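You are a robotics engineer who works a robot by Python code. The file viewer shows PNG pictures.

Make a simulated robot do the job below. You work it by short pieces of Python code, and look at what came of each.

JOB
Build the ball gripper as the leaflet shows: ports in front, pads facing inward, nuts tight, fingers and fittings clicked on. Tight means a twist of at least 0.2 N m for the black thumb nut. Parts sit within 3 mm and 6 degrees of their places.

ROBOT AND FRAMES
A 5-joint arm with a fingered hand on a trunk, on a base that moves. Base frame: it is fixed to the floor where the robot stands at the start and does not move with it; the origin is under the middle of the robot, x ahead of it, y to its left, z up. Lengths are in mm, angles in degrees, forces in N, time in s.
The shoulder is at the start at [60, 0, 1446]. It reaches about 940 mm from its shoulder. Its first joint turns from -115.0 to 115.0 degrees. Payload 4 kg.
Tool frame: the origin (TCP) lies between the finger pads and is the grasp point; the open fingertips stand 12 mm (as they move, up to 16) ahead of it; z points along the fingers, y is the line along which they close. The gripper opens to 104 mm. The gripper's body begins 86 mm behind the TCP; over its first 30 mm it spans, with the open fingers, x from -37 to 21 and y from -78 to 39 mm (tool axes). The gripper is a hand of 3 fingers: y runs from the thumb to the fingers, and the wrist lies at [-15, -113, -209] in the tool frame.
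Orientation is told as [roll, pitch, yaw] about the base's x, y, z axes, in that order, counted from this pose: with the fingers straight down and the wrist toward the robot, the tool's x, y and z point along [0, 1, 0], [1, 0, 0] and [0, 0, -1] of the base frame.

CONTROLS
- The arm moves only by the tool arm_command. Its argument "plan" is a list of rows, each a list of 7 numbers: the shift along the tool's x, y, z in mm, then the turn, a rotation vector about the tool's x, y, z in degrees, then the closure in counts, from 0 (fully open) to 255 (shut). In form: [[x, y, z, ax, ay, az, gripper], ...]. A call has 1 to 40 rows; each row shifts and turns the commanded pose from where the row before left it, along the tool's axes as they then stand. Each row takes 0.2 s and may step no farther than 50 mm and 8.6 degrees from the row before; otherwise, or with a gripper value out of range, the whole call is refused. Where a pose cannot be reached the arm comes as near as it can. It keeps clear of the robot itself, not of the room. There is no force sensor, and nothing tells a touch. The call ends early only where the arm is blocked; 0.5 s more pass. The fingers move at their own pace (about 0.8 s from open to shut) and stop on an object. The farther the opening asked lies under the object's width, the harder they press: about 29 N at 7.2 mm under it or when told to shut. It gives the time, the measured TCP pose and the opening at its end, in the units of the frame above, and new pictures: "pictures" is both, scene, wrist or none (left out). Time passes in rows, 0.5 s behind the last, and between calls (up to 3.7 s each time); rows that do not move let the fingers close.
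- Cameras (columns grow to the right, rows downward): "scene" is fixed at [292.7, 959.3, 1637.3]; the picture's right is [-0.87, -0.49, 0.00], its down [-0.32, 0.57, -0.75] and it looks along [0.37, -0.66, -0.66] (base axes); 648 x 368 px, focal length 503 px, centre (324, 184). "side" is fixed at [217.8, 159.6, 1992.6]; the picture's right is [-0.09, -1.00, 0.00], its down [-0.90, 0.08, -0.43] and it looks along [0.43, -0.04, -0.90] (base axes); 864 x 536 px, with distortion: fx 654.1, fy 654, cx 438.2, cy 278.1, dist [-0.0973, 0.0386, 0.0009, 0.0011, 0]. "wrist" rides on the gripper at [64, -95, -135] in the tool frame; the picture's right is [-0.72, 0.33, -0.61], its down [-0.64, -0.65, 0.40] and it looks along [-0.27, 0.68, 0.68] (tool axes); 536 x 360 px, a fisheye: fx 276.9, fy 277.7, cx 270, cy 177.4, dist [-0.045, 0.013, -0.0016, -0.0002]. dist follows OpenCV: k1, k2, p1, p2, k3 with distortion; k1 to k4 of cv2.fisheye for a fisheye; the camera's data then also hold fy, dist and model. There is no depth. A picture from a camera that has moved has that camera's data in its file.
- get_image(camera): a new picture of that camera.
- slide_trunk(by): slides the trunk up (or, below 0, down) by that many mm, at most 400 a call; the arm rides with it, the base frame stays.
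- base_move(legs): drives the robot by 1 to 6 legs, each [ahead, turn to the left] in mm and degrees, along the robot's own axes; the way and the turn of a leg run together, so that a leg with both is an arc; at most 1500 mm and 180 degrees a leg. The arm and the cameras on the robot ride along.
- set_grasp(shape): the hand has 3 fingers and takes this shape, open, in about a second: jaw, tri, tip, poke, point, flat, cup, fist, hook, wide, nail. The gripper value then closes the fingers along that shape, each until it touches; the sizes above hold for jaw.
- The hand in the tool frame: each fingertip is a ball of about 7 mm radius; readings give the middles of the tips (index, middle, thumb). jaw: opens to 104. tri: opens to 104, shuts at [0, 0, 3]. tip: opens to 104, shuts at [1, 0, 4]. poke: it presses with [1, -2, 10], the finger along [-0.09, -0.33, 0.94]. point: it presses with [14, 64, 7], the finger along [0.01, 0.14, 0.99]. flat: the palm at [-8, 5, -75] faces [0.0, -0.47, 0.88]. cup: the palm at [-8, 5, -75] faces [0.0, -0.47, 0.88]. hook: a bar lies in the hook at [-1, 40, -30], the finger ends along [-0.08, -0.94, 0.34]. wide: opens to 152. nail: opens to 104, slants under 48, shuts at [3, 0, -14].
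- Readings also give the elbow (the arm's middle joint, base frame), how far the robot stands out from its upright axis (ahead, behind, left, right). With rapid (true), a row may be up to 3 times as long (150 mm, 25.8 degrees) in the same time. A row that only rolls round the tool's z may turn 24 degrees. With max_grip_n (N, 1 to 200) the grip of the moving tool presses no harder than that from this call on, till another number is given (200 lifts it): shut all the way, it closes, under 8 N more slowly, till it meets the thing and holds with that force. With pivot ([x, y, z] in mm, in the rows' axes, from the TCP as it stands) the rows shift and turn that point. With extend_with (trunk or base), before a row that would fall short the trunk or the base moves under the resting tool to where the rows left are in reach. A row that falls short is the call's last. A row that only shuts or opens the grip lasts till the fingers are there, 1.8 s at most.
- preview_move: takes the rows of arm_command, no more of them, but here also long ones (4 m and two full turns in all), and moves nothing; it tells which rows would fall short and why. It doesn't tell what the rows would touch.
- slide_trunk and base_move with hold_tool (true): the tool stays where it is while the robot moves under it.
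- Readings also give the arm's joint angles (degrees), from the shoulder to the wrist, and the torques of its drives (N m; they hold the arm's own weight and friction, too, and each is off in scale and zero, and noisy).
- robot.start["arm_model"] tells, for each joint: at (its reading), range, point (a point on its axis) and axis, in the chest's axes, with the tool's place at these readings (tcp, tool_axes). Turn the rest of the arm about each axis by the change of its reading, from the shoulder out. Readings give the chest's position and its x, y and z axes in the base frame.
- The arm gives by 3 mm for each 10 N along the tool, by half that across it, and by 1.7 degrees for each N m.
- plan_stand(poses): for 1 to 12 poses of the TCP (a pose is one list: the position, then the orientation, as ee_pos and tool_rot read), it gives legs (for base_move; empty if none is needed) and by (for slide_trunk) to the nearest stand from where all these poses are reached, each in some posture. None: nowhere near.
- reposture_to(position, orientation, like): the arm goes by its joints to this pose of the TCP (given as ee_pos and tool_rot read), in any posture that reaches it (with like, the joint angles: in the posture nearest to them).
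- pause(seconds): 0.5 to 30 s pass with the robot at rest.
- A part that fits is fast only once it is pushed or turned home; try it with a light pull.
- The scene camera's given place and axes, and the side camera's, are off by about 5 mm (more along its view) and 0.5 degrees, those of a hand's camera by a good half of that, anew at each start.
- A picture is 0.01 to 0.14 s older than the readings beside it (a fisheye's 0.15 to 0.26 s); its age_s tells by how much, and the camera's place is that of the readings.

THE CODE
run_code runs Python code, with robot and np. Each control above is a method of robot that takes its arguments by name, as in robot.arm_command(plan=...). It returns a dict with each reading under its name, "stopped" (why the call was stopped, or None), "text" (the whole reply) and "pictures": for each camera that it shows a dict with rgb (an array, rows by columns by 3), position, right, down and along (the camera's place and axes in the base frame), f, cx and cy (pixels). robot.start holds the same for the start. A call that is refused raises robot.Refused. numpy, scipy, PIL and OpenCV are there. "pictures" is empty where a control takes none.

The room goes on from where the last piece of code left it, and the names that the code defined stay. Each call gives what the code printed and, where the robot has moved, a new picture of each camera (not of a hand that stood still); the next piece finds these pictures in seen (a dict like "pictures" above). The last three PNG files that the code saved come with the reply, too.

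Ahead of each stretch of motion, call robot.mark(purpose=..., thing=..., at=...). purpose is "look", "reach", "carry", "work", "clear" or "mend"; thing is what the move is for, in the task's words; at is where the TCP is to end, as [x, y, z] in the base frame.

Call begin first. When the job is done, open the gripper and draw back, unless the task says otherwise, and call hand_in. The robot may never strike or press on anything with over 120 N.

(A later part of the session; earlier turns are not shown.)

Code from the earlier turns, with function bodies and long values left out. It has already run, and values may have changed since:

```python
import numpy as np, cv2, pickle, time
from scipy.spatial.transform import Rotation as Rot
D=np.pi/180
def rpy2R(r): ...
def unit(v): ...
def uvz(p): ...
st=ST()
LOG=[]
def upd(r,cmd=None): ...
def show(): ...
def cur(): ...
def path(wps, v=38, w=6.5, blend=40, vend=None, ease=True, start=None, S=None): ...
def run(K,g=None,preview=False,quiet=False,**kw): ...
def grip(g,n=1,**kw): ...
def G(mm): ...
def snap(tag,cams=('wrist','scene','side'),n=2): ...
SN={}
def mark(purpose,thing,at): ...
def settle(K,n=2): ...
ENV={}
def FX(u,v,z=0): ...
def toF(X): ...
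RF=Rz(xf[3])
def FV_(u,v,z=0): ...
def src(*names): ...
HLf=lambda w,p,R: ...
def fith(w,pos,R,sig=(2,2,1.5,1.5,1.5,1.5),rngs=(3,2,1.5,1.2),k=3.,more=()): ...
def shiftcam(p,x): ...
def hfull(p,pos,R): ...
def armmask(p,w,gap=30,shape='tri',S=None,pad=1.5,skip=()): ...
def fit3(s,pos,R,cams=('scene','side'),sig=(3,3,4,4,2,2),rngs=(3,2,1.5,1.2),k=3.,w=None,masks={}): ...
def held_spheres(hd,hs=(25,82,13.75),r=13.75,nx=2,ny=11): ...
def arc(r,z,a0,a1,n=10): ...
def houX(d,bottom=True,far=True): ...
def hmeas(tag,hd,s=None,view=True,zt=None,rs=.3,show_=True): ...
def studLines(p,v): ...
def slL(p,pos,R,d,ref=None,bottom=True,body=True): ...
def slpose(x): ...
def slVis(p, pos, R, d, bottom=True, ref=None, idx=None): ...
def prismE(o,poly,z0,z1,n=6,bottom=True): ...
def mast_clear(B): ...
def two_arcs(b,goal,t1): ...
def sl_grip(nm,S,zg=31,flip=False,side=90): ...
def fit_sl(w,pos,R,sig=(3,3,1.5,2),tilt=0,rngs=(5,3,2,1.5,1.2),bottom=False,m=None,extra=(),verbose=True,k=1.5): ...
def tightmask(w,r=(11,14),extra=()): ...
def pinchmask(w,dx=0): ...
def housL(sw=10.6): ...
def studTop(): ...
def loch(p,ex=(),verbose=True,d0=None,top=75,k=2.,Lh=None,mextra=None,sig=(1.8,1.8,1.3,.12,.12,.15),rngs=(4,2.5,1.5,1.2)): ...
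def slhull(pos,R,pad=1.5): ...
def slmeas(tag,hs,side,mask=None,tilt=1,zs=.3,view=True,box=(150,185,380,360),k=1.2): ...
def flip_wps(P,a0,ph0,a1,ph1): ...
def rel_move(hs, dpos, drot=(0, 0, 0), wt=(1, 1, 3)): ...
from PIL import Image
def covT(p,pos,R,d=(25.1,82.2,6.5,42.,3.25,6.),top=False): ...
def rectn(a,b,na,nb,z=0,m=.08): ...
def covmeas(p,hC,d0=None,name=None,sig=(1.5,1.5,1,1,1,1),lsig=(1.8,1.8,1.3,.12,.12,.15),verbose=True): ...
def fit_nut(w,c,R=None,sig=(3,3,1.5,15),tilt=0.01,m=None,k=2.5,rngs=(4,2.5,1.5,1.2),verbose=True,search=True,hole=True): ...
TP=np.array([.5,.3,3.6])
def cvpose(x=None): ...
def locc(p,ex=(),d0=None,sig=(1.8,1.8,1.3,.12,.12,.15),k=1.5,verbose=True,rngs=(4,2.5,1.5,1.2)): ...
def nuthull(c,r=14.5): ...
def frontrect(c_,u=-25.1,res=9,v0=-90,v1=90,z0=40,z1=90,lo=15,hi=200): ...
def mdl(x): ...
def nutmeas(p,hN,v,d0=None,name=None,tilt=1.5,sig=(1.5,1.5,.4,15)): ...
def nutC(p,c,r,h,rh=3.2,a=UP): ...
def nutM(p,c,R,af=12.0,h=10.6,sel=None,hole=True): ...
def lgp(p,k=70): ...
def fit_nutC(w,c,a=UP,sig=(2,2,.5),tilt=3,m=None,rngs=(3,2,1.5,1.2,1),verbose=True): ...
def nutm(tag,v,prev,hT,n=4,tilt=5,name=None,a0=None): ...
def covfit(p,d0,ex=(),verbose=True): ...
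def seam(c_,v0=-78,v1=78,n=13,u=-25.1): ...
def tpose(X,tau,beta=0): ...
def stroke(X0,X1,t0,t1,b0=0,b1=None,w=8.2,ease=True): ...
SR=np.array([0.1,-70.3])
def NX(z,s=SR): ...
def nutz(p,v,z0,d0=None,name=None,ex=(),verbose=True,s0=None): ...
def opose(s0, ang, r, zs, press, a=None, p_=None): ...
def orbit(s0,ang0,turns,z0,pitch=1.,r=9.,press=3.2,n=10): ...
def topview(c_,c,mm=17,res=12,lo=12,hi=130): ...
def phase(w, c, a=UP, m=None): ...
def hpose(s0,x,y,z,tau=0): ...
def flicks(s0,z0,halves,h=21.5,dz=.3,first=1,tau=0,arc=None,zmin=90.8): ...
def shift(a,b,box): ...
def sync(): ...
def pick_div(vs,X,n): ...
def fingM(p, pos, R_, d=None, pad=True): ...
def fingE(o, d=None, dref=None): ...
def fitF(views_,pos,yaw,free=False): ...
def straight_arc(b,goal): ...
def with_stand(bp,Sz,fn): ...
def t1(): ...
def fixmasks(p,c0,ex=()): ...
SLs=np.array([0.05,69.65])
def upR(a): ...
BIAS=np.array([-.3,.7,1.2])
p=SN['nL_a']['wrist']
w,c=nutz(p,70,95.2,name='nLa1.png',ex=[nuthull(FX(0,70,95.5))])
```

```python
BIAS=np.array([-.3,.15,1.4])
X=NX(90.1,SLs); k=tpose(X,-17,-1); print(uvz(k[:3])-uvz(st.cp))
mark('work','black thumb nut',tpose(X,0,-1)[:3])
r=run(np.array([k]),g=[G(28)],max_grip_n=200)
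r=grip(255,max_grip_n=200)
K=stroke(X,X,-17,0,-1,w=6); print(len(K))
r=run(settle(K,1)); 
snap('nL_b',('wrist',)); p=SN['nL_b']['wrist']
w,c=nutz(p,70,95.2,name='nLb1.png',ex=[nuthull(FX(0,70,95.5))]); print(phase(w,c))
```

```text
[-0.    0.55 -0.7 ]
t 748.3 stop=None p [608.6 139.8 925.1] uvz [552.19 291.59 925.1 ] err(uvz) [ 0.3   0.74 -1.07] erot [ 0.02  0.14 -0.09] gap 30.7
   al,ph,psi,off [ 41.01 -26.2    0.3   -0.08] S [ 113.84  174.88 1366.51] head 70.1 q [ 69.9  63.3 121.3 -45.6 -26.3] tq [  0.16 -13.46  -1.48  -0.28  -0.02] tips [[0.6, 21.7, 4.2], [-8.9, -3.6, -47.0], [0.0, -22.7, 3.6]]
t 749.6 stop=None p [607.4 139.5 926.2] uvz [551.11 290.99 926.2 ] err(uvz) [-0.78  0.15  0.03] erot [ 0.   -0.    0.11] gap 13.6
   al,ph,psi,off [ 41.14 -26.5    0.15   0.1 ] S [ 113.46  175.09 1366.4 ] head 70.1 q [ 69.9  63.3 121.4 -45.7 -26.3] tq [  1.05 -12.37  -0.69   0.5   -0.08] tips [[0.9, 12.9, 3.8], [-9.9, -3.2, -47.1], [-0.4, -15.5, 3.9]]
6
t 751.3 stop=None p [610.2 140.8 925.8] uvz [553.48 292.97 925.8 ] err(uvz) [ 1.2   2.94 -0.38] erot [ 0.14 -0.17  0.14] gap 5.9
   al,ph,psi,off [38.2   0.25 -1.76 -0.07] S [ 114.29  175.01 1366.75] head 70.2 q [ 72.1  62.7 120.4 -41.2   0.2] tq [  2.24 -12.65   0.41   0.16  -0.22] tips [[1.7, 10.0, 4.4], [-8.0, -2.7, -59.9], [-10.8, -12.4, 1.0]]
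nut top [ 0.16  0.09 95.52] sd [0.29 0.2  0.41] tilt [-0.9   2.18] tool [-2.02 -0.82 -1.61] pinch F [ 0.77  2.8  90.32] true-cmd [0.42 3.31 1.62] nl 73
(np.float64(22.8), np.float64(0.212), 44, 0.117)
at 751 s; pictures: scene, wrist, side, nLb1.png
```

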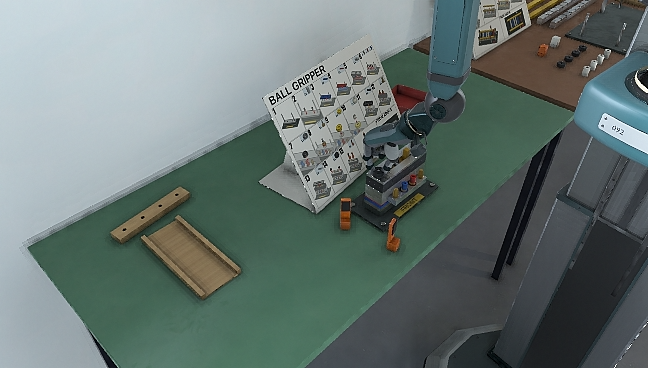

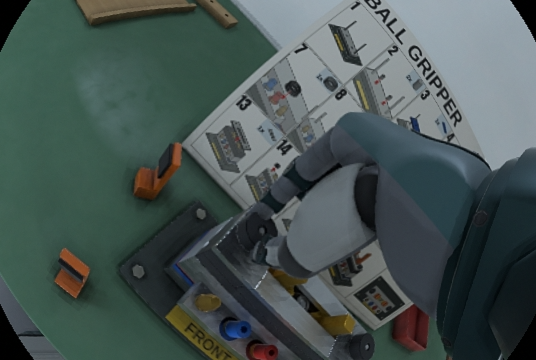

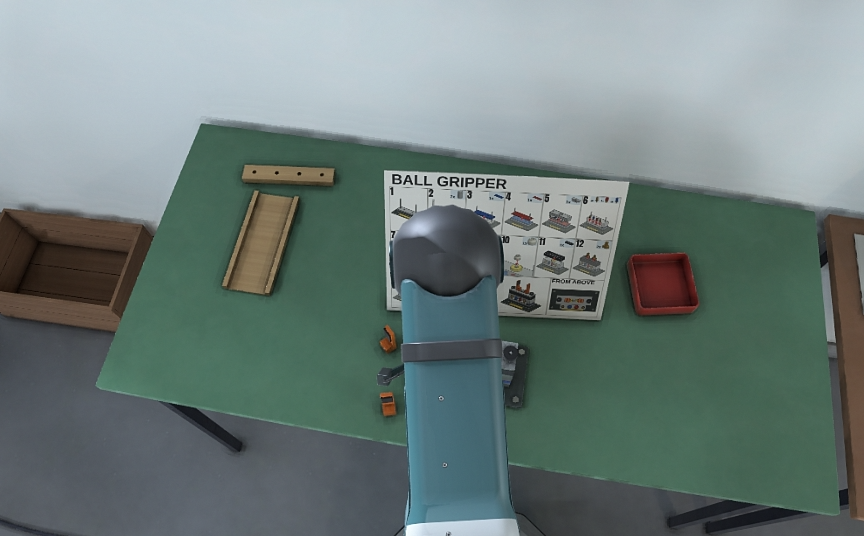

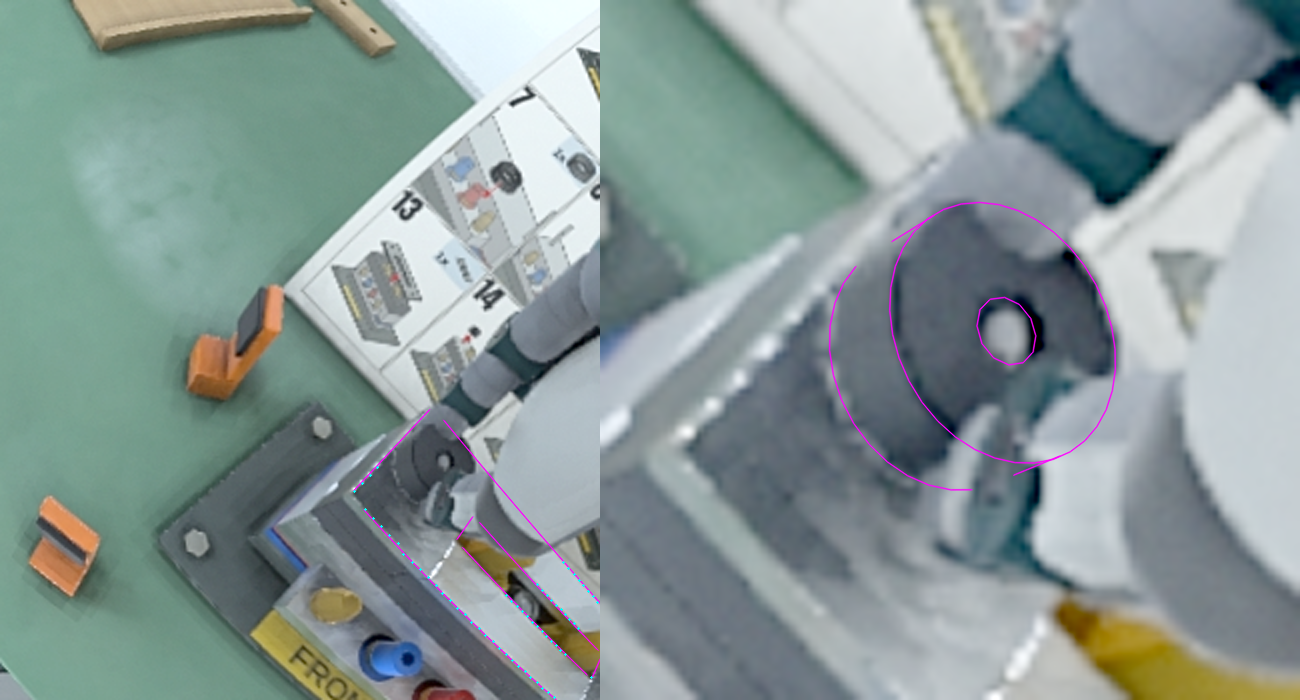

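```python
for l in LOG[-75:]:
    R_=rpy2R(l['tool_rot']); up=R_.T@np.array([0,0,-1.]); tau=-np.degrees(np.arctan2(up[0],up[2]))
    print('%.1f'%l['clock'],toF(np.array(l['ee_pos'])).round(1),'e',(uvz(np.array(l['ee_pos'])-l['cp'])).round(1),'tau %.1f'%tau,'gap',l['finger_gap'],'tq',np.array(l['joint torques'])[[0,1,3,5,6]],np.array(l['fingertips'])[[0,2]].tolist())
```

```text
.1, 2.2]]
584.3 [177.  288.6   4.4] e [ 1.4  1.2 -0.7] tau 0.3 gap 36.3 tq [ -0.27 -21.01  -5.22  -0.69   0.02] [[-0.3, 24.8, 4.3], [0.7, -26.8, 2.4]]
585.4 [174.8 286.  -21.7] e [-0.8  1.1 -1. ] tau 0.2 gap 36.3 tq [ -0.09 -20.48  -5.4   -0.64   0.04] [[-0.3, 24.8, 4.3], [0.7, -26.8, 2.4]]
586.9 [174.9 286.1 -21.5] e [-0.7  1.1 -0.8] tau 0.2 gap 18.3 tq [ -0.36 -20.27  -5.62  -0.62   0.03] [[2.7, 14.8, 4.3], [-0.9, -19.2, 2.4]]
590.9 [  0.7 -71.1 116.1] e [ 0.4 -1.1  0.3] tau 0.1 gap 18.4 tq [ -0.29 -15.52  -1.42  -0.6    0.01] [[-0.3, 15.1, 4.3], [3.2, -17.7, 3.4]]
592.2 [ -1.1 -71.6 111.3] e [-0.6  0.2  2.4] tau 2.1 gap 19.1 tq [ -0.29 -15.34  -1.46  -0.61   0.  ] [[-0.3, 15.1, 4.3], [1.1, -19.3, 2.8]]
593.5 [ -0.4 -72.  105.4] e [-0.4 -0.1  3. ] tau 2.1 gap 19.2 tq [ -0.08 -12.35  -0.4    0.17  -0.07] [[-0.3, 13.4, 3.3], [-0.2, -18.5, 3.1]]
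594.4 [  0.1 -71.7 105.8] e [0.1 1.3 3.4] tau 2.4 gap 19.2 tq [ -0.13 -12.33  -1.42  -0.05  -0.04] [[-0.6, 14.9, 3.2], [-0.2, -19.7, 2.9]]
595.4 [  2.1 -72.6 106.7] e [ 1.  -0.5  0.1] tau 2.5 gap 17.4 tq [ -0.38 -15.02  -1.66  -0.59   0.06] [[0.0, 14.9, 3.7], [-1.6, -19.1, 2.9]]
596.5 [  2.1 -70.9 103. ] e [0.9 0.4 0.4] tau 2.5 gap 17.2 tq [ -0.31 -14.8   -1.27  -0.73   0.01] [[0.0, 14.9, 3.7], [-0.4, -17.6, 3.1]]
597.6 [  0.3 -72.2  96.7] e [-0.1 -0.8 -1.4] tau 2.4 gap 16.3 tq [ -0.71 -15.03  -1.26  -0.76   0.07] [[1.0, 13.8, 4.8], [-0.4, -17.4, 2.8]]
599.8 [  1.  -72.6  91.9] e [ 0.5 -1.3  0.8] tau 2.4 gap 34.0 tq [ -0.6  -14.35  -0.89  -0.21   0.05] [[-0.4, 24.1, 2.6], [0.0, -23.7, 3.3]]
602.3 [ -0.3 -69.5  96.6] e [ 0.9 -0.1 -0.5] tau -40.1 gap 32.8 tq [ -0.44 -14.42   0.05  -0.71   0.09] [[0.2, 24.6, 4.3], [-0.1, -25.4, 2.9]]
603.4 [  1.4 -68.4  96.4] e [ 1.9  0.5 -0.1] tau -40.1 gap 20.8 tq [ -0.26 -13.75  -0.02  -0.67   0.07] [[1.4, 14.5, 3.9], [0.3, -19.5, 3.7]]
607.0 [ -2.1 -72.9  95.1] e [-0.5 -1.4  1.1] tau 40.0 gap 19.9 tq [ -1.31 -12.9    1.04  -0.12   0.  ] [[-0.7, 15.6, 4.4], [0.9, -18.5, 1.9]]
610.7 [ -0.3 -67.5  97.4] e [0.2 1.4 1. ] tau -40.0 gap 35.6 tq [ -0.53 -14.5   -0.03  -0.86   0.07] [[0.2, 23.7, 3.8], [-0.3, -24.7, 2.6]]
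611.8 [  0.7 -68.6  95.2] e [ 1.2  0.6 -0.8] tau -40.0 gap 20.5 tq [ -0.6  -14.54  -0.1   -0.81   0.09] [[-0.1, 16.2, 3.5], [-0.1, -19.0, 3.2]]
612.7 [  0.7 -69.3  96.7] e [ 1.2 -0.2 -2.5] tau -40.0 gap 19.3 tq [ -0.89 -18.57  -1.84  -2.43  -0.05] [[0.0, 14.7, 4.2], [1.3, -18.5, 2.3]]
616.7 [-14.5 -68.3 109.7] e [ 0.6 -0.6  1.9] tau 0.2 gap 34.9 tq [ -0.24 -11.    -0.43   0.29  -0.06] [[0.7, 22.8, 4.3], [0.2, -25.9, 2.9]]
621.4 [-17.6 -68.2 108.1] e [-3.7  0.1  2.3] tau -0.2 gap 31.9 tq [ -1.42 -15.25  -4.73  -1.3    0.14] [[0.8, 17.1, 3.0], [0.4, -23.4, 2.6]]
622.9 [  3.2 -61.4 100.8] e [ 1.1 -0.9 -0.2] tau -0.0 gap 34.3 tq [ -0.33 -15.1   -1.11  -0.68   0.09] [[-0.4, 25.7, 3.7], [-0.3, -18.3, 1.9]]
628.4 [  4.1 -56.1  95.5] e [ 0.2  0.8 -0.7] tau -0.0 gap 28.4 tq [ -0.56 -15.01  -1.31  -0.56   0.06] [[-0.4, 20.6, 4.0], [1.4, -21.0, 2.3]]
635.0 [ -1.4 -85.4  95.9] e [1.1 0.7 0.6] tau 0.0 gap 27.2 tq [ -0.38 -15.29  -0.99  -0.69   0.01] [[0.2, 21.8, 3.8], [0.0, -22.2, 2.8]]
641.4 [ -3.8 -88.1  97.5] e [-0.5  0.2  2.2] tau -0.0 gap 25.5 tq [ -0.61 -14.48  -1.29  -0.52   0.07] [[-0.2, 20.8, 4.3], [0.0, -22.2, 2.8]]
649.9 [ -9.  -75.   95.9] e [2.6 0.9 3. ] tau 0.0 gap 32.9 tq [  0.08 -13.64   0.82   0.    -0.04] [[-0.3, 24.5, 4.4], [1.1, -21.1, 2.5]]
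653.9 [ -1.9 -88.6  96.8] e [ 1.4 -0.5  4.2] tau -0.0 gap 31.2 tq [ -0.74 -15.12  -1.54  -0.58   0.09] [[0.5, 21.3, 4.2], [0.3, -22.3, 2.9]]
660.3 [ -3.4 -88.4  94.6] e [-0.1 -0.3  0.1] tau -0.1 gap 30.8 tq [ -0.16 -15.16  -1.09  -0.72   0.03] [[0.5, 21.3, 4.2], [1.0, -22.0, 2.8]]
662.7 [ -1.  -68.6  93.9] e [-0.1  0.5  0.3] tau -39.8 gap 33.6 tq [ -0.26 -14.4   -0.31  -0.73   0.09] [[0.0, 22.8, 4.3], [-0.2, -23.8, 2.6]]
663.8 [  0.3 -68.2  92.7] e [ 0.7  0.7 -0.3] tau -39.7 gap 21.3 tq [ -0.13 -14.19   0.56  -0.69   0.02] [[0.7, 14.6, 3.0], [-0.4, -17.7, 1.7]]
666.5 [  1.9 -68.9  93.3] e [ 1.4  1.9 -0.2] tau -0.0 gap 16.1 tq [ -0.85 -15.48  -0.34  -0.53   0.32] [[0.6, 16.1, 3.6], [-4.8, -17.8, 2.2]]
668.8 [  8.2 -71.5  94.2] e [ 8.6 -0.   1.1] tau 20.3 gap 4.9 tq [ 1.73 -7.9   9.4   2.58 -0.46] [[1.1, 5.2, 3.5], [12.0, 13.1, -8.1]]
671.2 [ -0.7 -70.7 148.1] e [-0.9  1.3 -0.6] tau 0.3 gap 39.4 tq [ -0.07 -14.23  -1.86  -0.58   0.01] [[0.6, 27.0, 4.3], [-0.8, -29.6, 2.9]]
675.4 [-413.9  469.4  119.7] e [-0.5 -0.2 -1.4] tau 0.1 gap 37.2 tq [ -0.66 -15.4   -1.93  -0.67   0.05] [[-0.1, 24.9, 3.5], [0.7, -27.2, 3.3]]
680.4 [389.1 254.6 121.3] e [ 802.4 -215.     0.7] tau 0.2 gap 37.2 tq [ -0.85 -15.08  -2.11  -0.59   0.04] [[-0.1, 24.9, 3.5], [0.7, -27.2, 3.3]]
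682.7 [426.3  83.2   3. ] e [1.1 1.  0. ] tau 0.1 gap 37.2 tq [ -0.14 -18.22  -2.51  -0.67   0.03] [[-0.1, 24.9, 3.5], [0.7, -27.2, 3.3]]
684.0 [425.8  80.9 -19.4] e [-0.1  0.3  1.5] tau 0.0 gap 37.2 tq [ -0.35 -18.73  -2.55  -0.63   0.04] [[-0.1, 24.9, 3.5], [0.7, -27.2, 3.3]]
685.5 [425.9  80.8 -19.3] e [0.  0.2 1.6] tau 0.0 gap 20.5 tq [ -0.32 -18.17  -2.9   -0.56   0.08] [[0.0, 16.0, 4.2], [-0.1, -16.4, 3.1]]
687.9 [363.3 253.8 140.6] e [-0.6 -0.9 -0.5] tau -0.1 gap 20.5 tq [ -0.73 -14.43  -2.17  -0.54   0.06] [[0.0, 16.0, 4.2], [-0.1, -16.4, 3.1]]
693.4 [-400.2  392.2  141.8] e [-763.7  136.4    0.7] tau -0.0 gap 20.5 tq [ -0.53 -14.82  -2.28  -0.54   0.04] [[0.0, 16.0, 4.2], [-0.1, -16.4, 3.1]]
697.2 [ -1.7  68.  113.9] e [-0.8  0.   0.7] tau 0.0 gap 20.5 tq [ -0.69 -16.08  -2.06  -0.54   0.03] [[0.0, 16.0, 4.2], [-0.1, -16.4, 3.1]]
698.7 [ -0.   67.5 108.1] e [0.5 0.6 0.4] tau 1.5 gap 20.5 tq [ -0.36 -15.72  -2.    -0.62   0.03] [[0.0, 16.0, 4.2], [-0.5, -16.5, 2.5]]
699.8 [ -1.3  66.5 101.2] e [-0.8 -0.1 -0.7] tau 1.5 gap 20.5 tq [ -0.22 -15.37  -1.94  -0.55   0.06] [[0.0, 16.0, 4.2], [-0.5, -16.5, 2.5]]
700.9 [-1.4 67.7 97.4] e [-0.9  1.1  1.5] tau 1.6 gap 20.4 tq [ -1.38 -15.64  -1.09  -0.28   0.09] [[0.0, 16.0, 4.2], [0.1, -16.7, 3.3]]
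703.6 [-2.8 66.6 97.2] e [-1.6 -0.4 -1.8] tau 41.8 gap 19.8 tq [ -0.55 -18.86  -2.5   -2.53   0.34] [[0.0, 16.0, 4.2], [-0.7, -17.7, 3.1]]
707.1 [-1.8 85.3 98.9] e [0.8 1.2 2.3] tau -0.1 gap 29.8 tq [ -0.82 -16.13  -1.52  -0.66   0.05] [[1.1, 17.8, 1.3], [-0.1, -17.2, 0.8]]
714.8 [ 3.2 53.3 96.8] e [-1.3  1.4  1.5] tau 0.0 gap 26.3 tq [ -0.35 -16.02  -1.66  -0.69   0.03] [[0.3, 21.1, 4.0], [-0.5, -21.4, 2.8]]
722.5 [-2.7 85.3 92.9] e [-0.2  0.4 -0.6] tau 0.1 gap 28.4 tq [ -0.72 -15.28  -1.67  -0.72   0.05] [[0.0, 22.5, 3.7], [1.4, -20.7, 3.5]]
730.1 [ 4.1 52.8 93.8] e [-0.9  1.   0.1] tau -0.0 gap 30.7 tq [ -0.48 -15.67  -1.58  -0.68   0.02] [[0.3, 21.1, 3.9], [0.4, -22.1, 2.8]]
733.5 [ 4.6 53.1 95.2] e [-0.3  1.3  1.4] tau -0.1 gap 30.7 tq [ -0.49 -15.95  -1.66  -0.63   0.03] [[0.3, 21.1, 3.9], [0.6, -23.2, 3.5]]
736.2 [ 0.2 70.3 94.3] e [1.3 0.5 0.7] tau -39.9 gap 35.1 tq [ -0.47 -14.89  -0.83  -0.71   0.06] [[0.3, 24.9, 4.0], [0.3, -24.7, 2.6]]
737.3 [ 0.  71.2 92.3] e [1.5 1.6 0.2] tau -39.9 gap 22.5 tq [ -0.43 -14.36  -0.49  -0.76   0.06] [[0.4, 16.2, 4.6], [-0.3, -18.2, 1.6]]
740.0 [-0.2 69.5 93.1] e [-0.3  1.1  0.5] tau -0.1 gap 17.6 tq [  0.12 -15.18  -1.09  -0.54   0.05] [[0.4, 15.2, 4.2], [-1.2, -16.6, 1.7]]
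741.8 [-0.4 68.1 93.4] e [0.  0.7 1.2] tau 20.0 gap 15.2 tq [  0.51 -14.67   0.5   -0.21   0.02] [[1.1, 13.6, 3.5], [-0.9, -14.0, 2.2]]
743.5 [-1.9 69.2 94.9] e [-0.6  2.4  3.5] tau 39.8 gap 8.7 tq [ 2.07 -9.38  0.91  1.17 -0.22] [[2.2, 13.7, 5.2], [-9.0, -8.4, 1.0]]
747.2 [ 0.3 67.7 92.9] e [ 0.6 -1.5 -0.1] tau -16.9 gap 33.7 tq [ -0.09 -14.41  -1.68  -0.46   0.03] [[0.9, 24.2, 4.8], [-0.2, -24.9, 3.2]]
748.3 [ 0.  70.5 91.2] e [ 0.3  0.7 -1.1] tau -16.9 gap 30.7 tq [  0.16 -13.46  -1.48  -0.28  -0.02] [[0.6, 21.7, 4.2], [0.0, -22.7, 3.6]]
749.6 [-1.1 69.9 92.3] e [-0.8  0.1  0. ] tau -17.0 gap 13.6 tq [  1.05 -12.37  -0.69   0.5   -0.08] [[0.9, 12.9, 3.8], [-0.4, -15.5, 3.9]]
751.3 [ 1.3 71.9 91.9] e [ 1.2  2.9 -0.4] tau 0.1 gap 5.9 tq [  2.24 -12.65   0.41   0.16  -0.22] [[1.7, 10.0, 4.4], [-10.8, -12.4, 1.0]]
at 751 s; pictures: none, as the robot has not moved
```

```python
AM=robot.start['arm_model']; print(AM if len(str(AM))<2500 else str(AM)[:2500])
print(LOG[-1]['joint angles'],LOG[-1]['joint torques'])
```

```text
{'at': [-70.33, 100.79, 0.0, 128.11, 0.0, -114.48, 2.53], 'range': [[-112.0, 112.0], [-18.0, 155.0], [0.0, 0.0], [2.0, 147.0], [0.0, 0.0], [-115.0, 115.0], [-172.0, 172.0]], 'point': [[60.0, -0.3, -99.9], [60.0, -0.3, 0.1], [93.7, 93.9, -19.0], [169.8, 307.1, -100.1], [149.3, 249.7, -202.9], [88.2, 78.6, -361.5], [109.6, 138.6, -390.4]], 'axis': [[0.0, 0.0002, -1.0], [-0.9417, 0.3365, 0.0001], [0.0, 0.0, 0.0], [-0.9417, 0.3365, 0.0001], [0.0, 0.0, 0.0], [-0.9417, 0.3365, 0.0001], [0.3064, 0.8575, -0.4133]], 'slides': [False, False, False, False, False, False, False], 'tcp': [139.8, 272.6, -490.2], 'tool_axes': [[-0.9346, 0.3534, 0.0402], [0.3286, 0.8147, 0.4778], [0.1361, 0.4598, -0.8775]]}
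[72.1, 62.7, 0.0, 120.4, 0.0, -41.2, 0.2] [2.24, -12.65, 0.44, 0.41, 0.19, 0.16, -0.22]
at 751 s; pictures: none, as the robot has not moved
```

```python
def fkJ(l):
    q=np.array(l['joint angles'],float); ca=np.array(l['chest axes']); cp=np.array(l['chest position'],float)
    Rr=np.eye(3); t=np.zeros(3); out=[]
    for i in range(7):
        a=np.array(AM['axis'][i],float); p_=np.array(AM['point'][i],float)
        if np.linalg.norm(a)<.5: continue
        a=unit(a); aw=Rr@a; pw=Rr@p_+t; out.append((ca.T@aw,cp+ca.T@pw))
        Ri=Rot.from_rotvec(a*(q[i]-AM['at'][i])*D).as_matrix(); t=Rr@(p_-Ri@p_)+t; Rr=Rr@Ri
    tcp=cp+ca.T@(Rr@np.array(AM['tcp'])+t)
    return out,tcp
def JT(l,X):
    ax,tcp=fkJ(l); off=np.array(l['ee_pos'])-tcp
    # torque at the drives for an outer wrench (F [N], M [Nm]) at X : tq = -(a.(r x F) + a.M)
    return -np.array([np.r_[np.cross(a,(X-off-p_)/1000.)@RF, a@RF] for a,p_ in ax])
byt={round(l['clock'],1):l for l in LOG}
TQ=lambda l:np.array(l['joint torques'])[[0,1,3,5,6]]
for t_,t0_,s_ in [(666.5,660.3,SR),(668.8,660.3,SR),(740.0,733.5,SLs),(741.8,733.5,SLs),(743.5,733.5,SLs),(749.6,733.5,SLs),(751.3,733.5,SLs)]:
    l=byt[t_]; J=JT(l,FX(*s_,90)); d=TQ(l)-TQ(byt[t0_]); wg=1/np.array([.25,.6,.4,.08,.035])
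    A=J[:,[0,1,2,5]]; x=np.linalg.lstsq(A*wg[:,None],d*wg,rcond=None)[0]; C=np.linalg.inv((A*wg[:,None]).T@(A*wg[:,None]))
    print(t_,'d',d.round(2),'F(u,v,z),Mz',x.round(2),'sd',np.sqrt(np.diag(C)).round(2),'res',(d-A@x).round(2))
print(JT(LOG[-1],FX(*SLs,90)).round(3))
```

```text
666.5 d [-0.69 -0.32  0.75  0.19  0.29] F(u,v,z),Mz [ 1.45 -2.52 -2.17  0.26] sd [0.92 0.54 1.79 0.05] res [ 0.   -0.25 -0.11  0.02  0.  ]
668.8 d [ 1.89  7.26 10.49  3.3  -0.49] F(u,v,z),Mz [20.53  0.63 -3.95  0.07] sd [0.96 0.55 1.52 0.05] res [ 0.    0.21  0.04 -0.01  0.  ]
740.0 d [0.61 0.77 0.57 0.09 0.02] F(u,v,z),Mz [0.34 1.27 0.04 0.09] sd [0.97 0.56 1.77 0.05] res [ 0.    0.48  0.22 -0.04  0.  ]
741.8 d [ 1.    1.28  2.16  0.42 -0.01] F(u,v,z),Mz [ 3.9   3.03 -2.65  0.12] sd [0.99 0.58 1.45 0.05] res [ 0.    0.53  0.09 -0.03  0.  ]
743.5 d [ 2.56  6.57  2.57  1.8  -0.25] F(u,v,z),Mz [2.73 6.14 6.99 0.19] sd [0.96 0.6  0.97 0.06] res [ 0.    1.74 -0.13 -0.07  0.  ]
749.6 d [ 1.54  3.58  0.97  1.13 -0.11] F(u,v,z),Mz [-1.01  3.22  8.89  0.01] sd [0.99 0.55 1.71 0.05] res [-0.   -0.4  -0.15  0.03 -0.  ]
751.3 d [ 2.73  3.3   2.07  0.79 -0.25] F(u,v,z),Mz [0.75 6.34 3.54 0.04] sd [0.96 0.56 1.81 0.05] res [ 0.    0.74  0.38 -0.07  0.  ]
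[[-0.11  0.44 -0.    0.    0.    1.  ]
 [ 0.43  0.1   0.45  0.22 -0.97  0.  ]
 [ 0.55  0.13  0.13  0.22 -0.97  0.  ]
 [ 0.2   0.05  0.12  0.22 -0.97  0.  ]
 [-0.   -0.04 -0.01 -0.6  -0.14  0.79]]
at 751 s; pictures: none, as the robot has not moved
```

```python
sync()
k0=cur(); k1=tpose(NX(114,SLs),-13,0)
mark('mend','black thumb nut',k1[:3])
K=path([(k0[:3]+[0,0,9],k0[3],k0[4]),(k1[:3],k1[3],k1[4])],v=14,blend=8)
K=np.vstack([[k0]*2,K]); print(len(K))
r=run(K,g=[G(38)]*len(K))
r=robot.set_grasp(shape='tri'); upd(r); st.g=0; show()
snap('nL_c',('wrist',)); p=SN['nL_c']['wrist']
w,c=nutz(p,70,95.2,name='nLc1.png',ex=[nuthull(FX(0,70,95.5))]); print(phase(w,c))
```

```text
8
t 754.1 stop=None p [607.8 138.5 949.1] uvz [551.75 290.13 949.1 ] err(uvz) [-0.35 -0.59 -1.  ] erot [ 0.09  0.05 -0.03] gap 38.2
   al,ph,psi,off [ 38.88 -20.99  -0.4    0.12] S [ 113.68  174.73 1365.8 ] head 70.1 q [ 70.4  58.5 123.3 -40.7 -20.9] tq [ -0.62 -15.26  -1.54  -0.65   0.01] tips [[0.2, 26.1, 3.6], [-8.3, -4.2, -46.0], [0.4, -27.6, 3.1]]
t 755.0 stop=None p [607.8 138.7 948.9] uvz [551.7  290.32 948.9 ] err(uvz) [-0.4  -0.39 -1.2 ] erot [ 0.22  0.02 -0.03] gap 96.0
   al,ph,psi,off [ 38.95 -20.94  -0.44   0.25] S [ 113.57  174.71 1365.8 ] head 70.1 q [ 70.4  58.5 123.2 -40.7 -20.9] tq [ -0.24 -15.53  -1.73  -0.7    0.04] tips [[8.1, 57.1, 3.1], [-8.7, 54.1, 5.0], [-0.2, -59.1, 2.4]]
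nut top [-0.17 -0.46 96.69] sd [0.28 0.16 0.34] tilt [ 1.28 -0.69] tool [ 4.48  0.02 19.81] pinch F [  0.21  -0.6  113.37] true-cmd [-0.13 -0.11  0.77] nl 56
(np.float64(29.8), np.float64(0.176), 127, 0.159)
at 756 s; pictures: scene, wrist, side, nLc1.png
```

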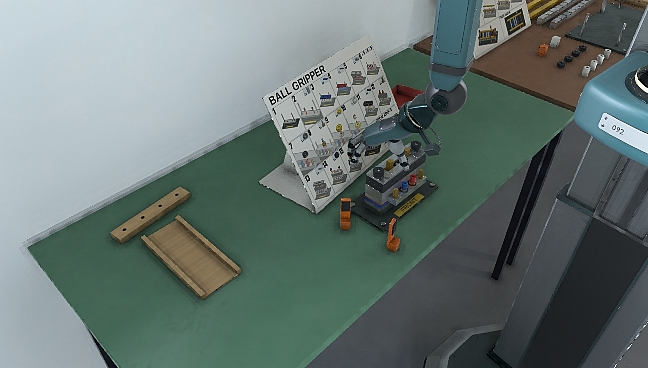

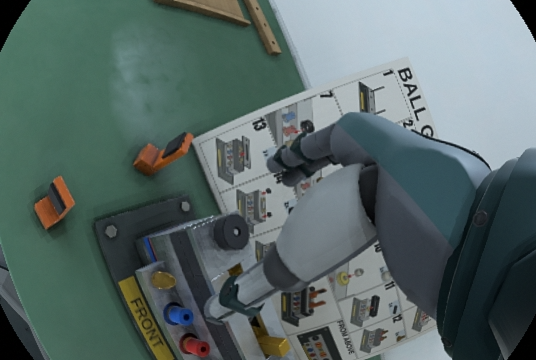

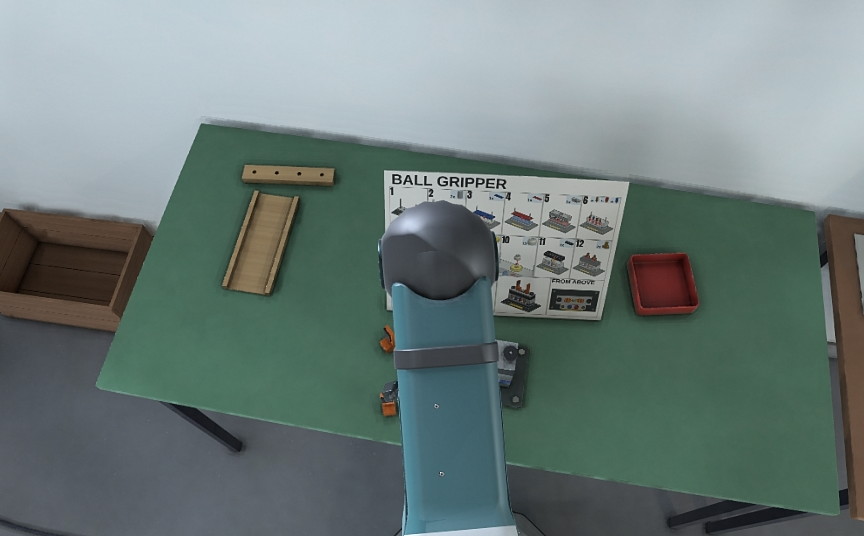

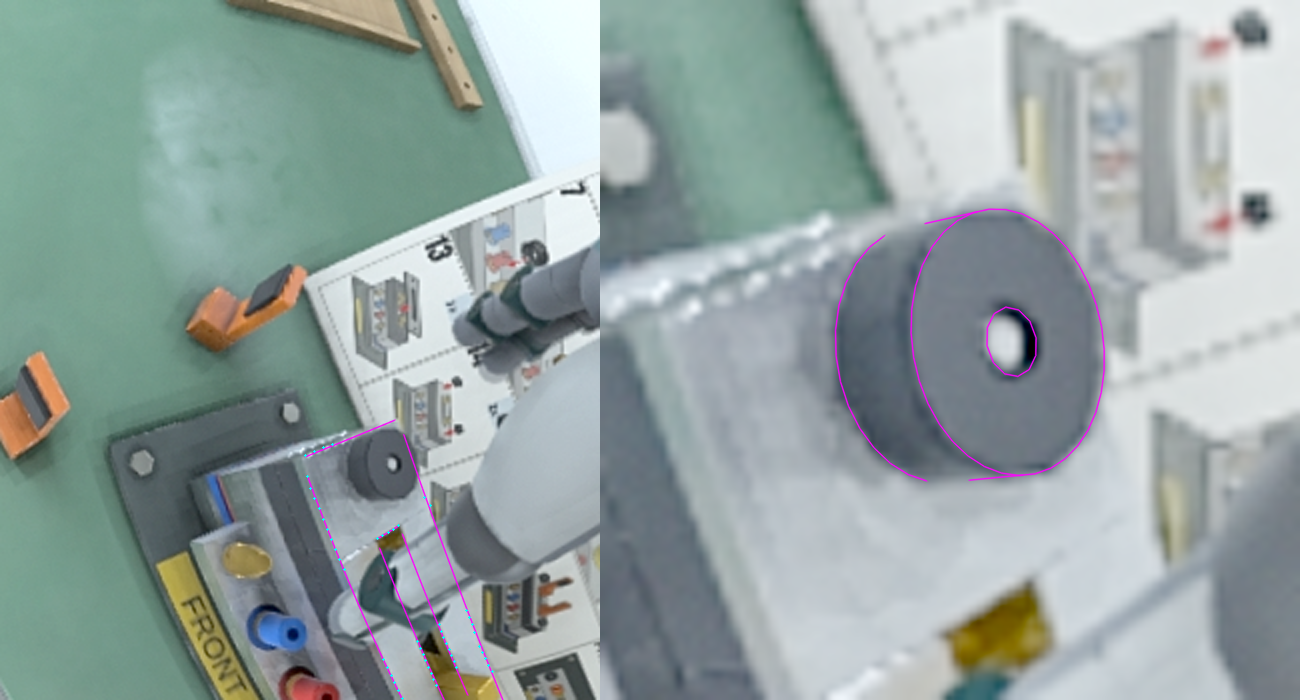

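```python
TP=np.array([-.2,.8,3.8]); BIAS=np.array([-.2,.1,1.1])
def wrench(l=None,s_=SLs,t0=None):
    l=LOG[-1] if l is None else l; J=JT(l,FX(*s_,90)); d=TQ(l)-(TQ0 if t0 is None else t0); wg=1/np.array([.25,.6,.4,.08,.035])
    A=J[:,[0,1,2,5]]; x=np.linalg.lstsq(A*wg[:,None],d*wg,rcond=None)[0]
    print('   F(u,v,z)',x[:3].round(1),'twist %.2f'%x[3],'res',(d-A@x).round(2)); return x
TQ0=np.array([-.45,-15.5,-1.5,-.67,.04])
X=NX(90.6,SLs); k1=tpose(X,-10,0)
mark('work','black thumb nut',k1[:3])
K=path([(k1[:3],k1[3],k1[4])],v=8); print(len(K))
K=settle(K,1)
gs=[G(60),G(48)]+[G(40)]*(len(K)-2)
r=run(K,g=gs,max_grip_n=200); wrench()
snap('nL_d',('wrist',)); p=SN['nL_d']['wrist']
w,c=nutz(p,70,95.5,name='nLd1.png',ex=[nuthull(FX(0,70,95.5))]); print(phase(w,c))
```

```text
5
t 758.0 stop=None p [608.5 138.6 926.1] uvz [552.4  290.41 926.1 ] err(uvz) [ 1.08 -0.63 -0.99] erot [-0.13  0.04  0.23] gap 39.6
   al,ph,psi,off [ 38.07 -16.7   -0.76   0.14] S [ 113.57  174.71 1365.8 ] head 70.1 q [ 70.7  62.2 120.4 -40.7 -16.6] tq [ -0.44 -15.31  -1.48  -0.64   0.02] tips [[7.8, 26.0, 4.3], [-8.8, 27.3, 4.4], [0.3, -26.0, 3.1]]
   F(u,v,z) [-0.1  0.   0.5] twist -0.02 res [-0.    0.02  0.01 -0.   -0.  ]
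nut top [ 0.39  0.56 95.6 ] sd [0.3  0.16 0.32] tilt [0.94 1.19] tool [-0.8   0.34 -1.43] pinch F [ 0.93  0.47 90.35] true-cmd [0.69 0.93 0.85] nl 64
(np.float64(2.6), np.float64(0.175), 93, 0.197)
at 758 s; pictures: scene, wrist, side, nLd1.png
```

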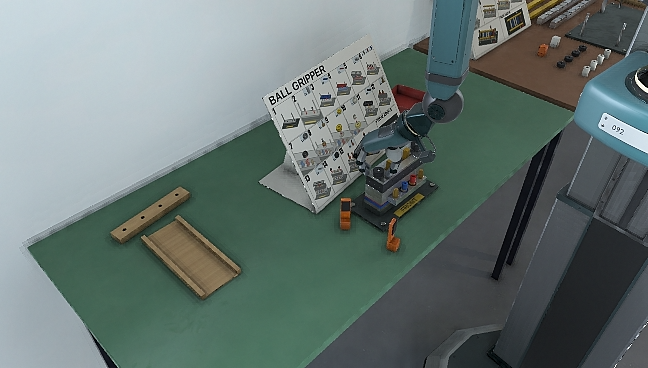

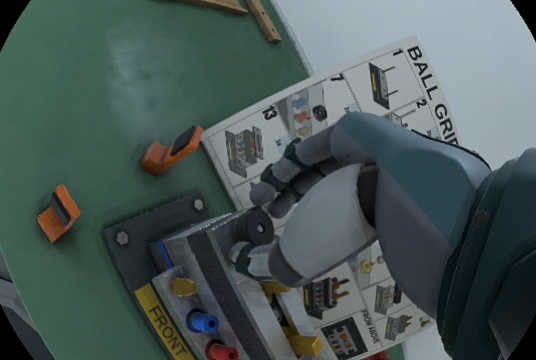

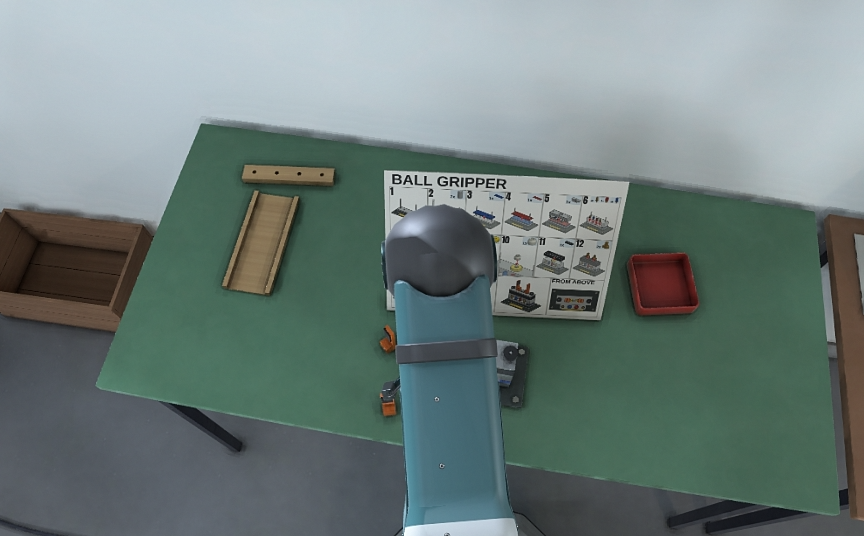

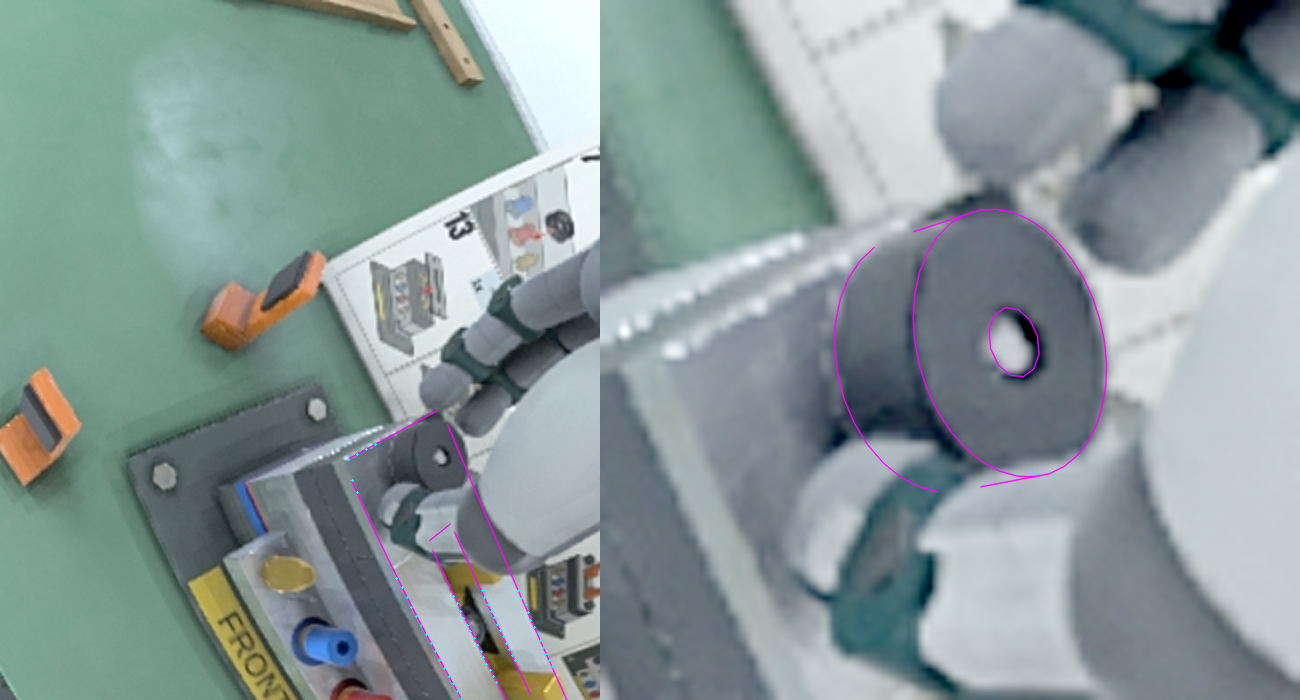

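```python
r=grip(255,max_grip_n=200); wrench()
K=stroke(X,X,-10,1,0,w=5); print(len(K))
r=run(settle(K,1)); wrench()
snap('nL_e',('wrist',)); p=SN['nL_e']['wrist']
w,c=nutz(p,70,95.5,name='nLe1.png',ex=[nuthull(FX(0,70,95.5))]); print(phase(w,c))
```

```text
t 760.3 stop=None p [608.3 138.6 926.2] uvz [552.21 290.35 926.2 ] err(uvz) [ 0.89 -0.68 -0.89] erot [-0.13  0.04  0.23] gap 16.2
   al,ph,psi,off [ 38.07 -16.64  -0.67   0.09] S [ 113.81  174.25 1365.82] head 70.1 q [ 70.6  62.2 120.4 -40.7 -16.5] tq [ -1.74 -17.37  -1.74  -0.98   0.21] tips [[7.6, 13.8, 2.9], [-8.8, 14.2, 4.2], [0.3, -17.1, 3.3]]
   F(u,v,z) [ 1.6 -2.6 -4.5] twist 0.06 res [ 0.   -0.23 -0.12  0.02  0.  ]
5
t 761.7 stop=None p [608.1 139.9 925.8] uvz [551.68 291.56 925.8 ] err(uvz) [ 0.07  0.94 -1.39] erot [-0.23 -0.35  0.39] gap 14.6
   al,ph,psi,off [37.31  1.26 -1.95 -0.08] S [ 113.33  174.75 1365.81] head 70.1 q [ 72.1  62.3 120.3 -39.8   1.3] tq [  0.11 -16.75  -2.86  -0.93   0.28] tips [[9.1, 13.5, 3.4], [-9.5, 14.3, 3.7], [-3.3, -16.4, 1.2]]
   F(u,v,z) [-1.9  0.1  0.6] twist 0.30 res [ 0.   -0.69 -0.38  0.07  0.  ]
nut top [ 0.47  0.51 96.02] sd [0.29 0.19 0.42] tilt [2.12 2.67] tool [-1.43  1.08 -1.87] pinch F [-0.06  1.72 90.37] true-cmd [-0.33  2.18  0.86] nl 74
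(np.float64(0.3), np.float64(0.236), 44, 0.183)
at 762 s; pictures: scene, wrist, side, nLe1.png
```

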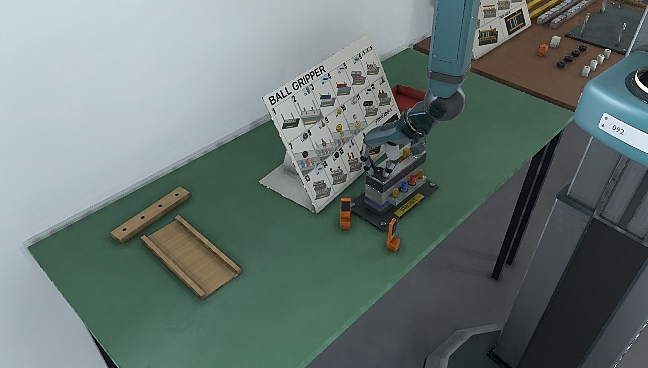

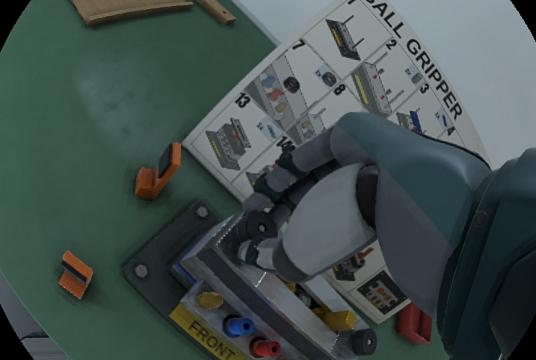

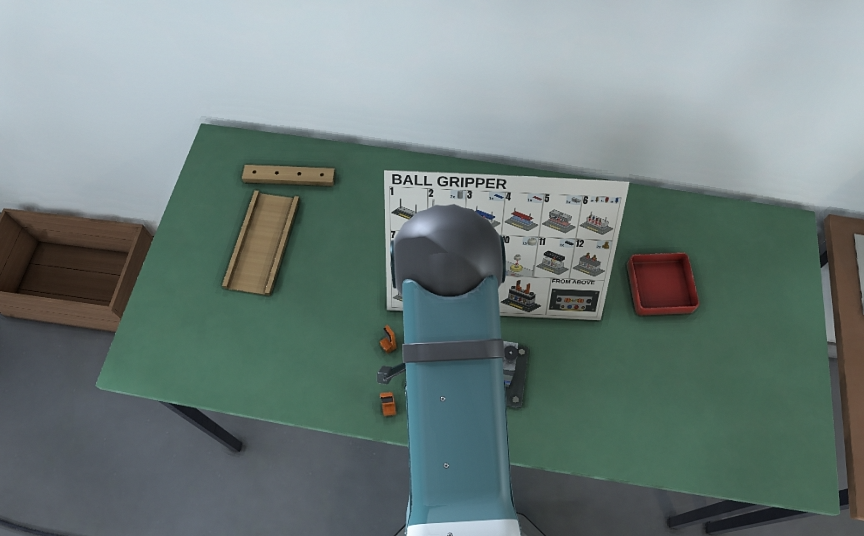

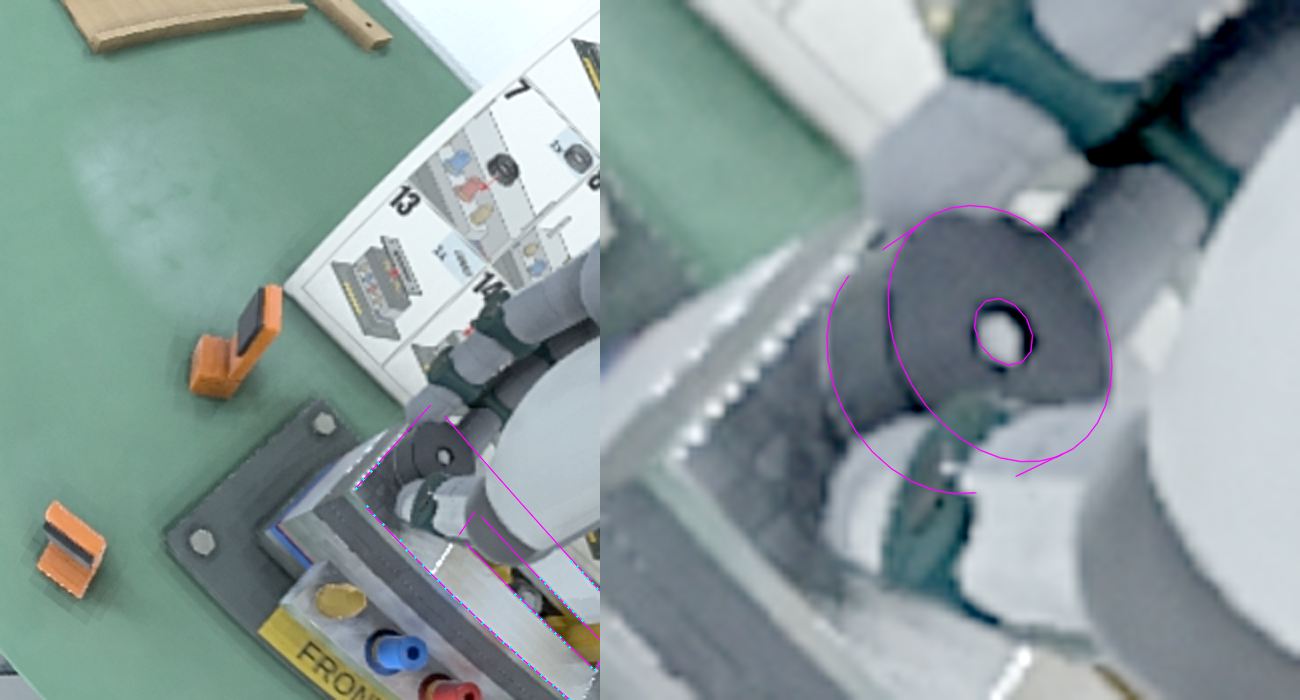

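```python
sync()
X2=X+FV_(0,-1.2,-.3)
K=stroke(X,X2,1,8,0,w=4.5); print(len(K))
r=run(settle(K,1)); wrench()
snap('nL_f',('wrist',)); p=SN['nL_f']['wrist']
w,c=nutz(p,70,95.5,name='nLf1.png',ex=[nuthull(FX(0,70,95.5))]); print(phase(w,c))
```

```text
re-anchored [ 0.14 -0.35 -0.51]
4
t 763.1 stop=None p [607.8 139.5 926.8] uvz [551.49 291.09 926.8 ] err(uvz) [-0.14  2.   -0.08] erot [-0.2   0.09  0.33] gap 13.4
   al,ph,psi,off [37.6  13.   -2.88 -0.11] S [ 113.66  175.14 1365.78] head 70.1 q [ 72.9  62.7 121.1 -41.4  13. ] tq [ -0.31 -16.48  -1.15  -0.72   0.24] tips [[6.9, 12.2, 2.7], [-14.7, 10.4, 3.1], [-0.6, -14.5, 1.8]]
   F(u,v,z) [ 1.5  0.2 -3.3] twist 0.23 res [-0.   -0.19 -0.09  0.02 -0.  ]
nut top [ 0.    0.1  94.44] sd [0.3  0.21 0.47] tilt [-0.92  0.28] tool [-0.45  1.67 -0.54] pinch F [-0.91  0.92 90.18] true-cmd [-1.15  2.58  0.98] nl 75
(np.float64(6.8), np.float64(0.216), 40, 0.176)
at 763 s; pictures: scene, wrist, side, nLf1.png
```

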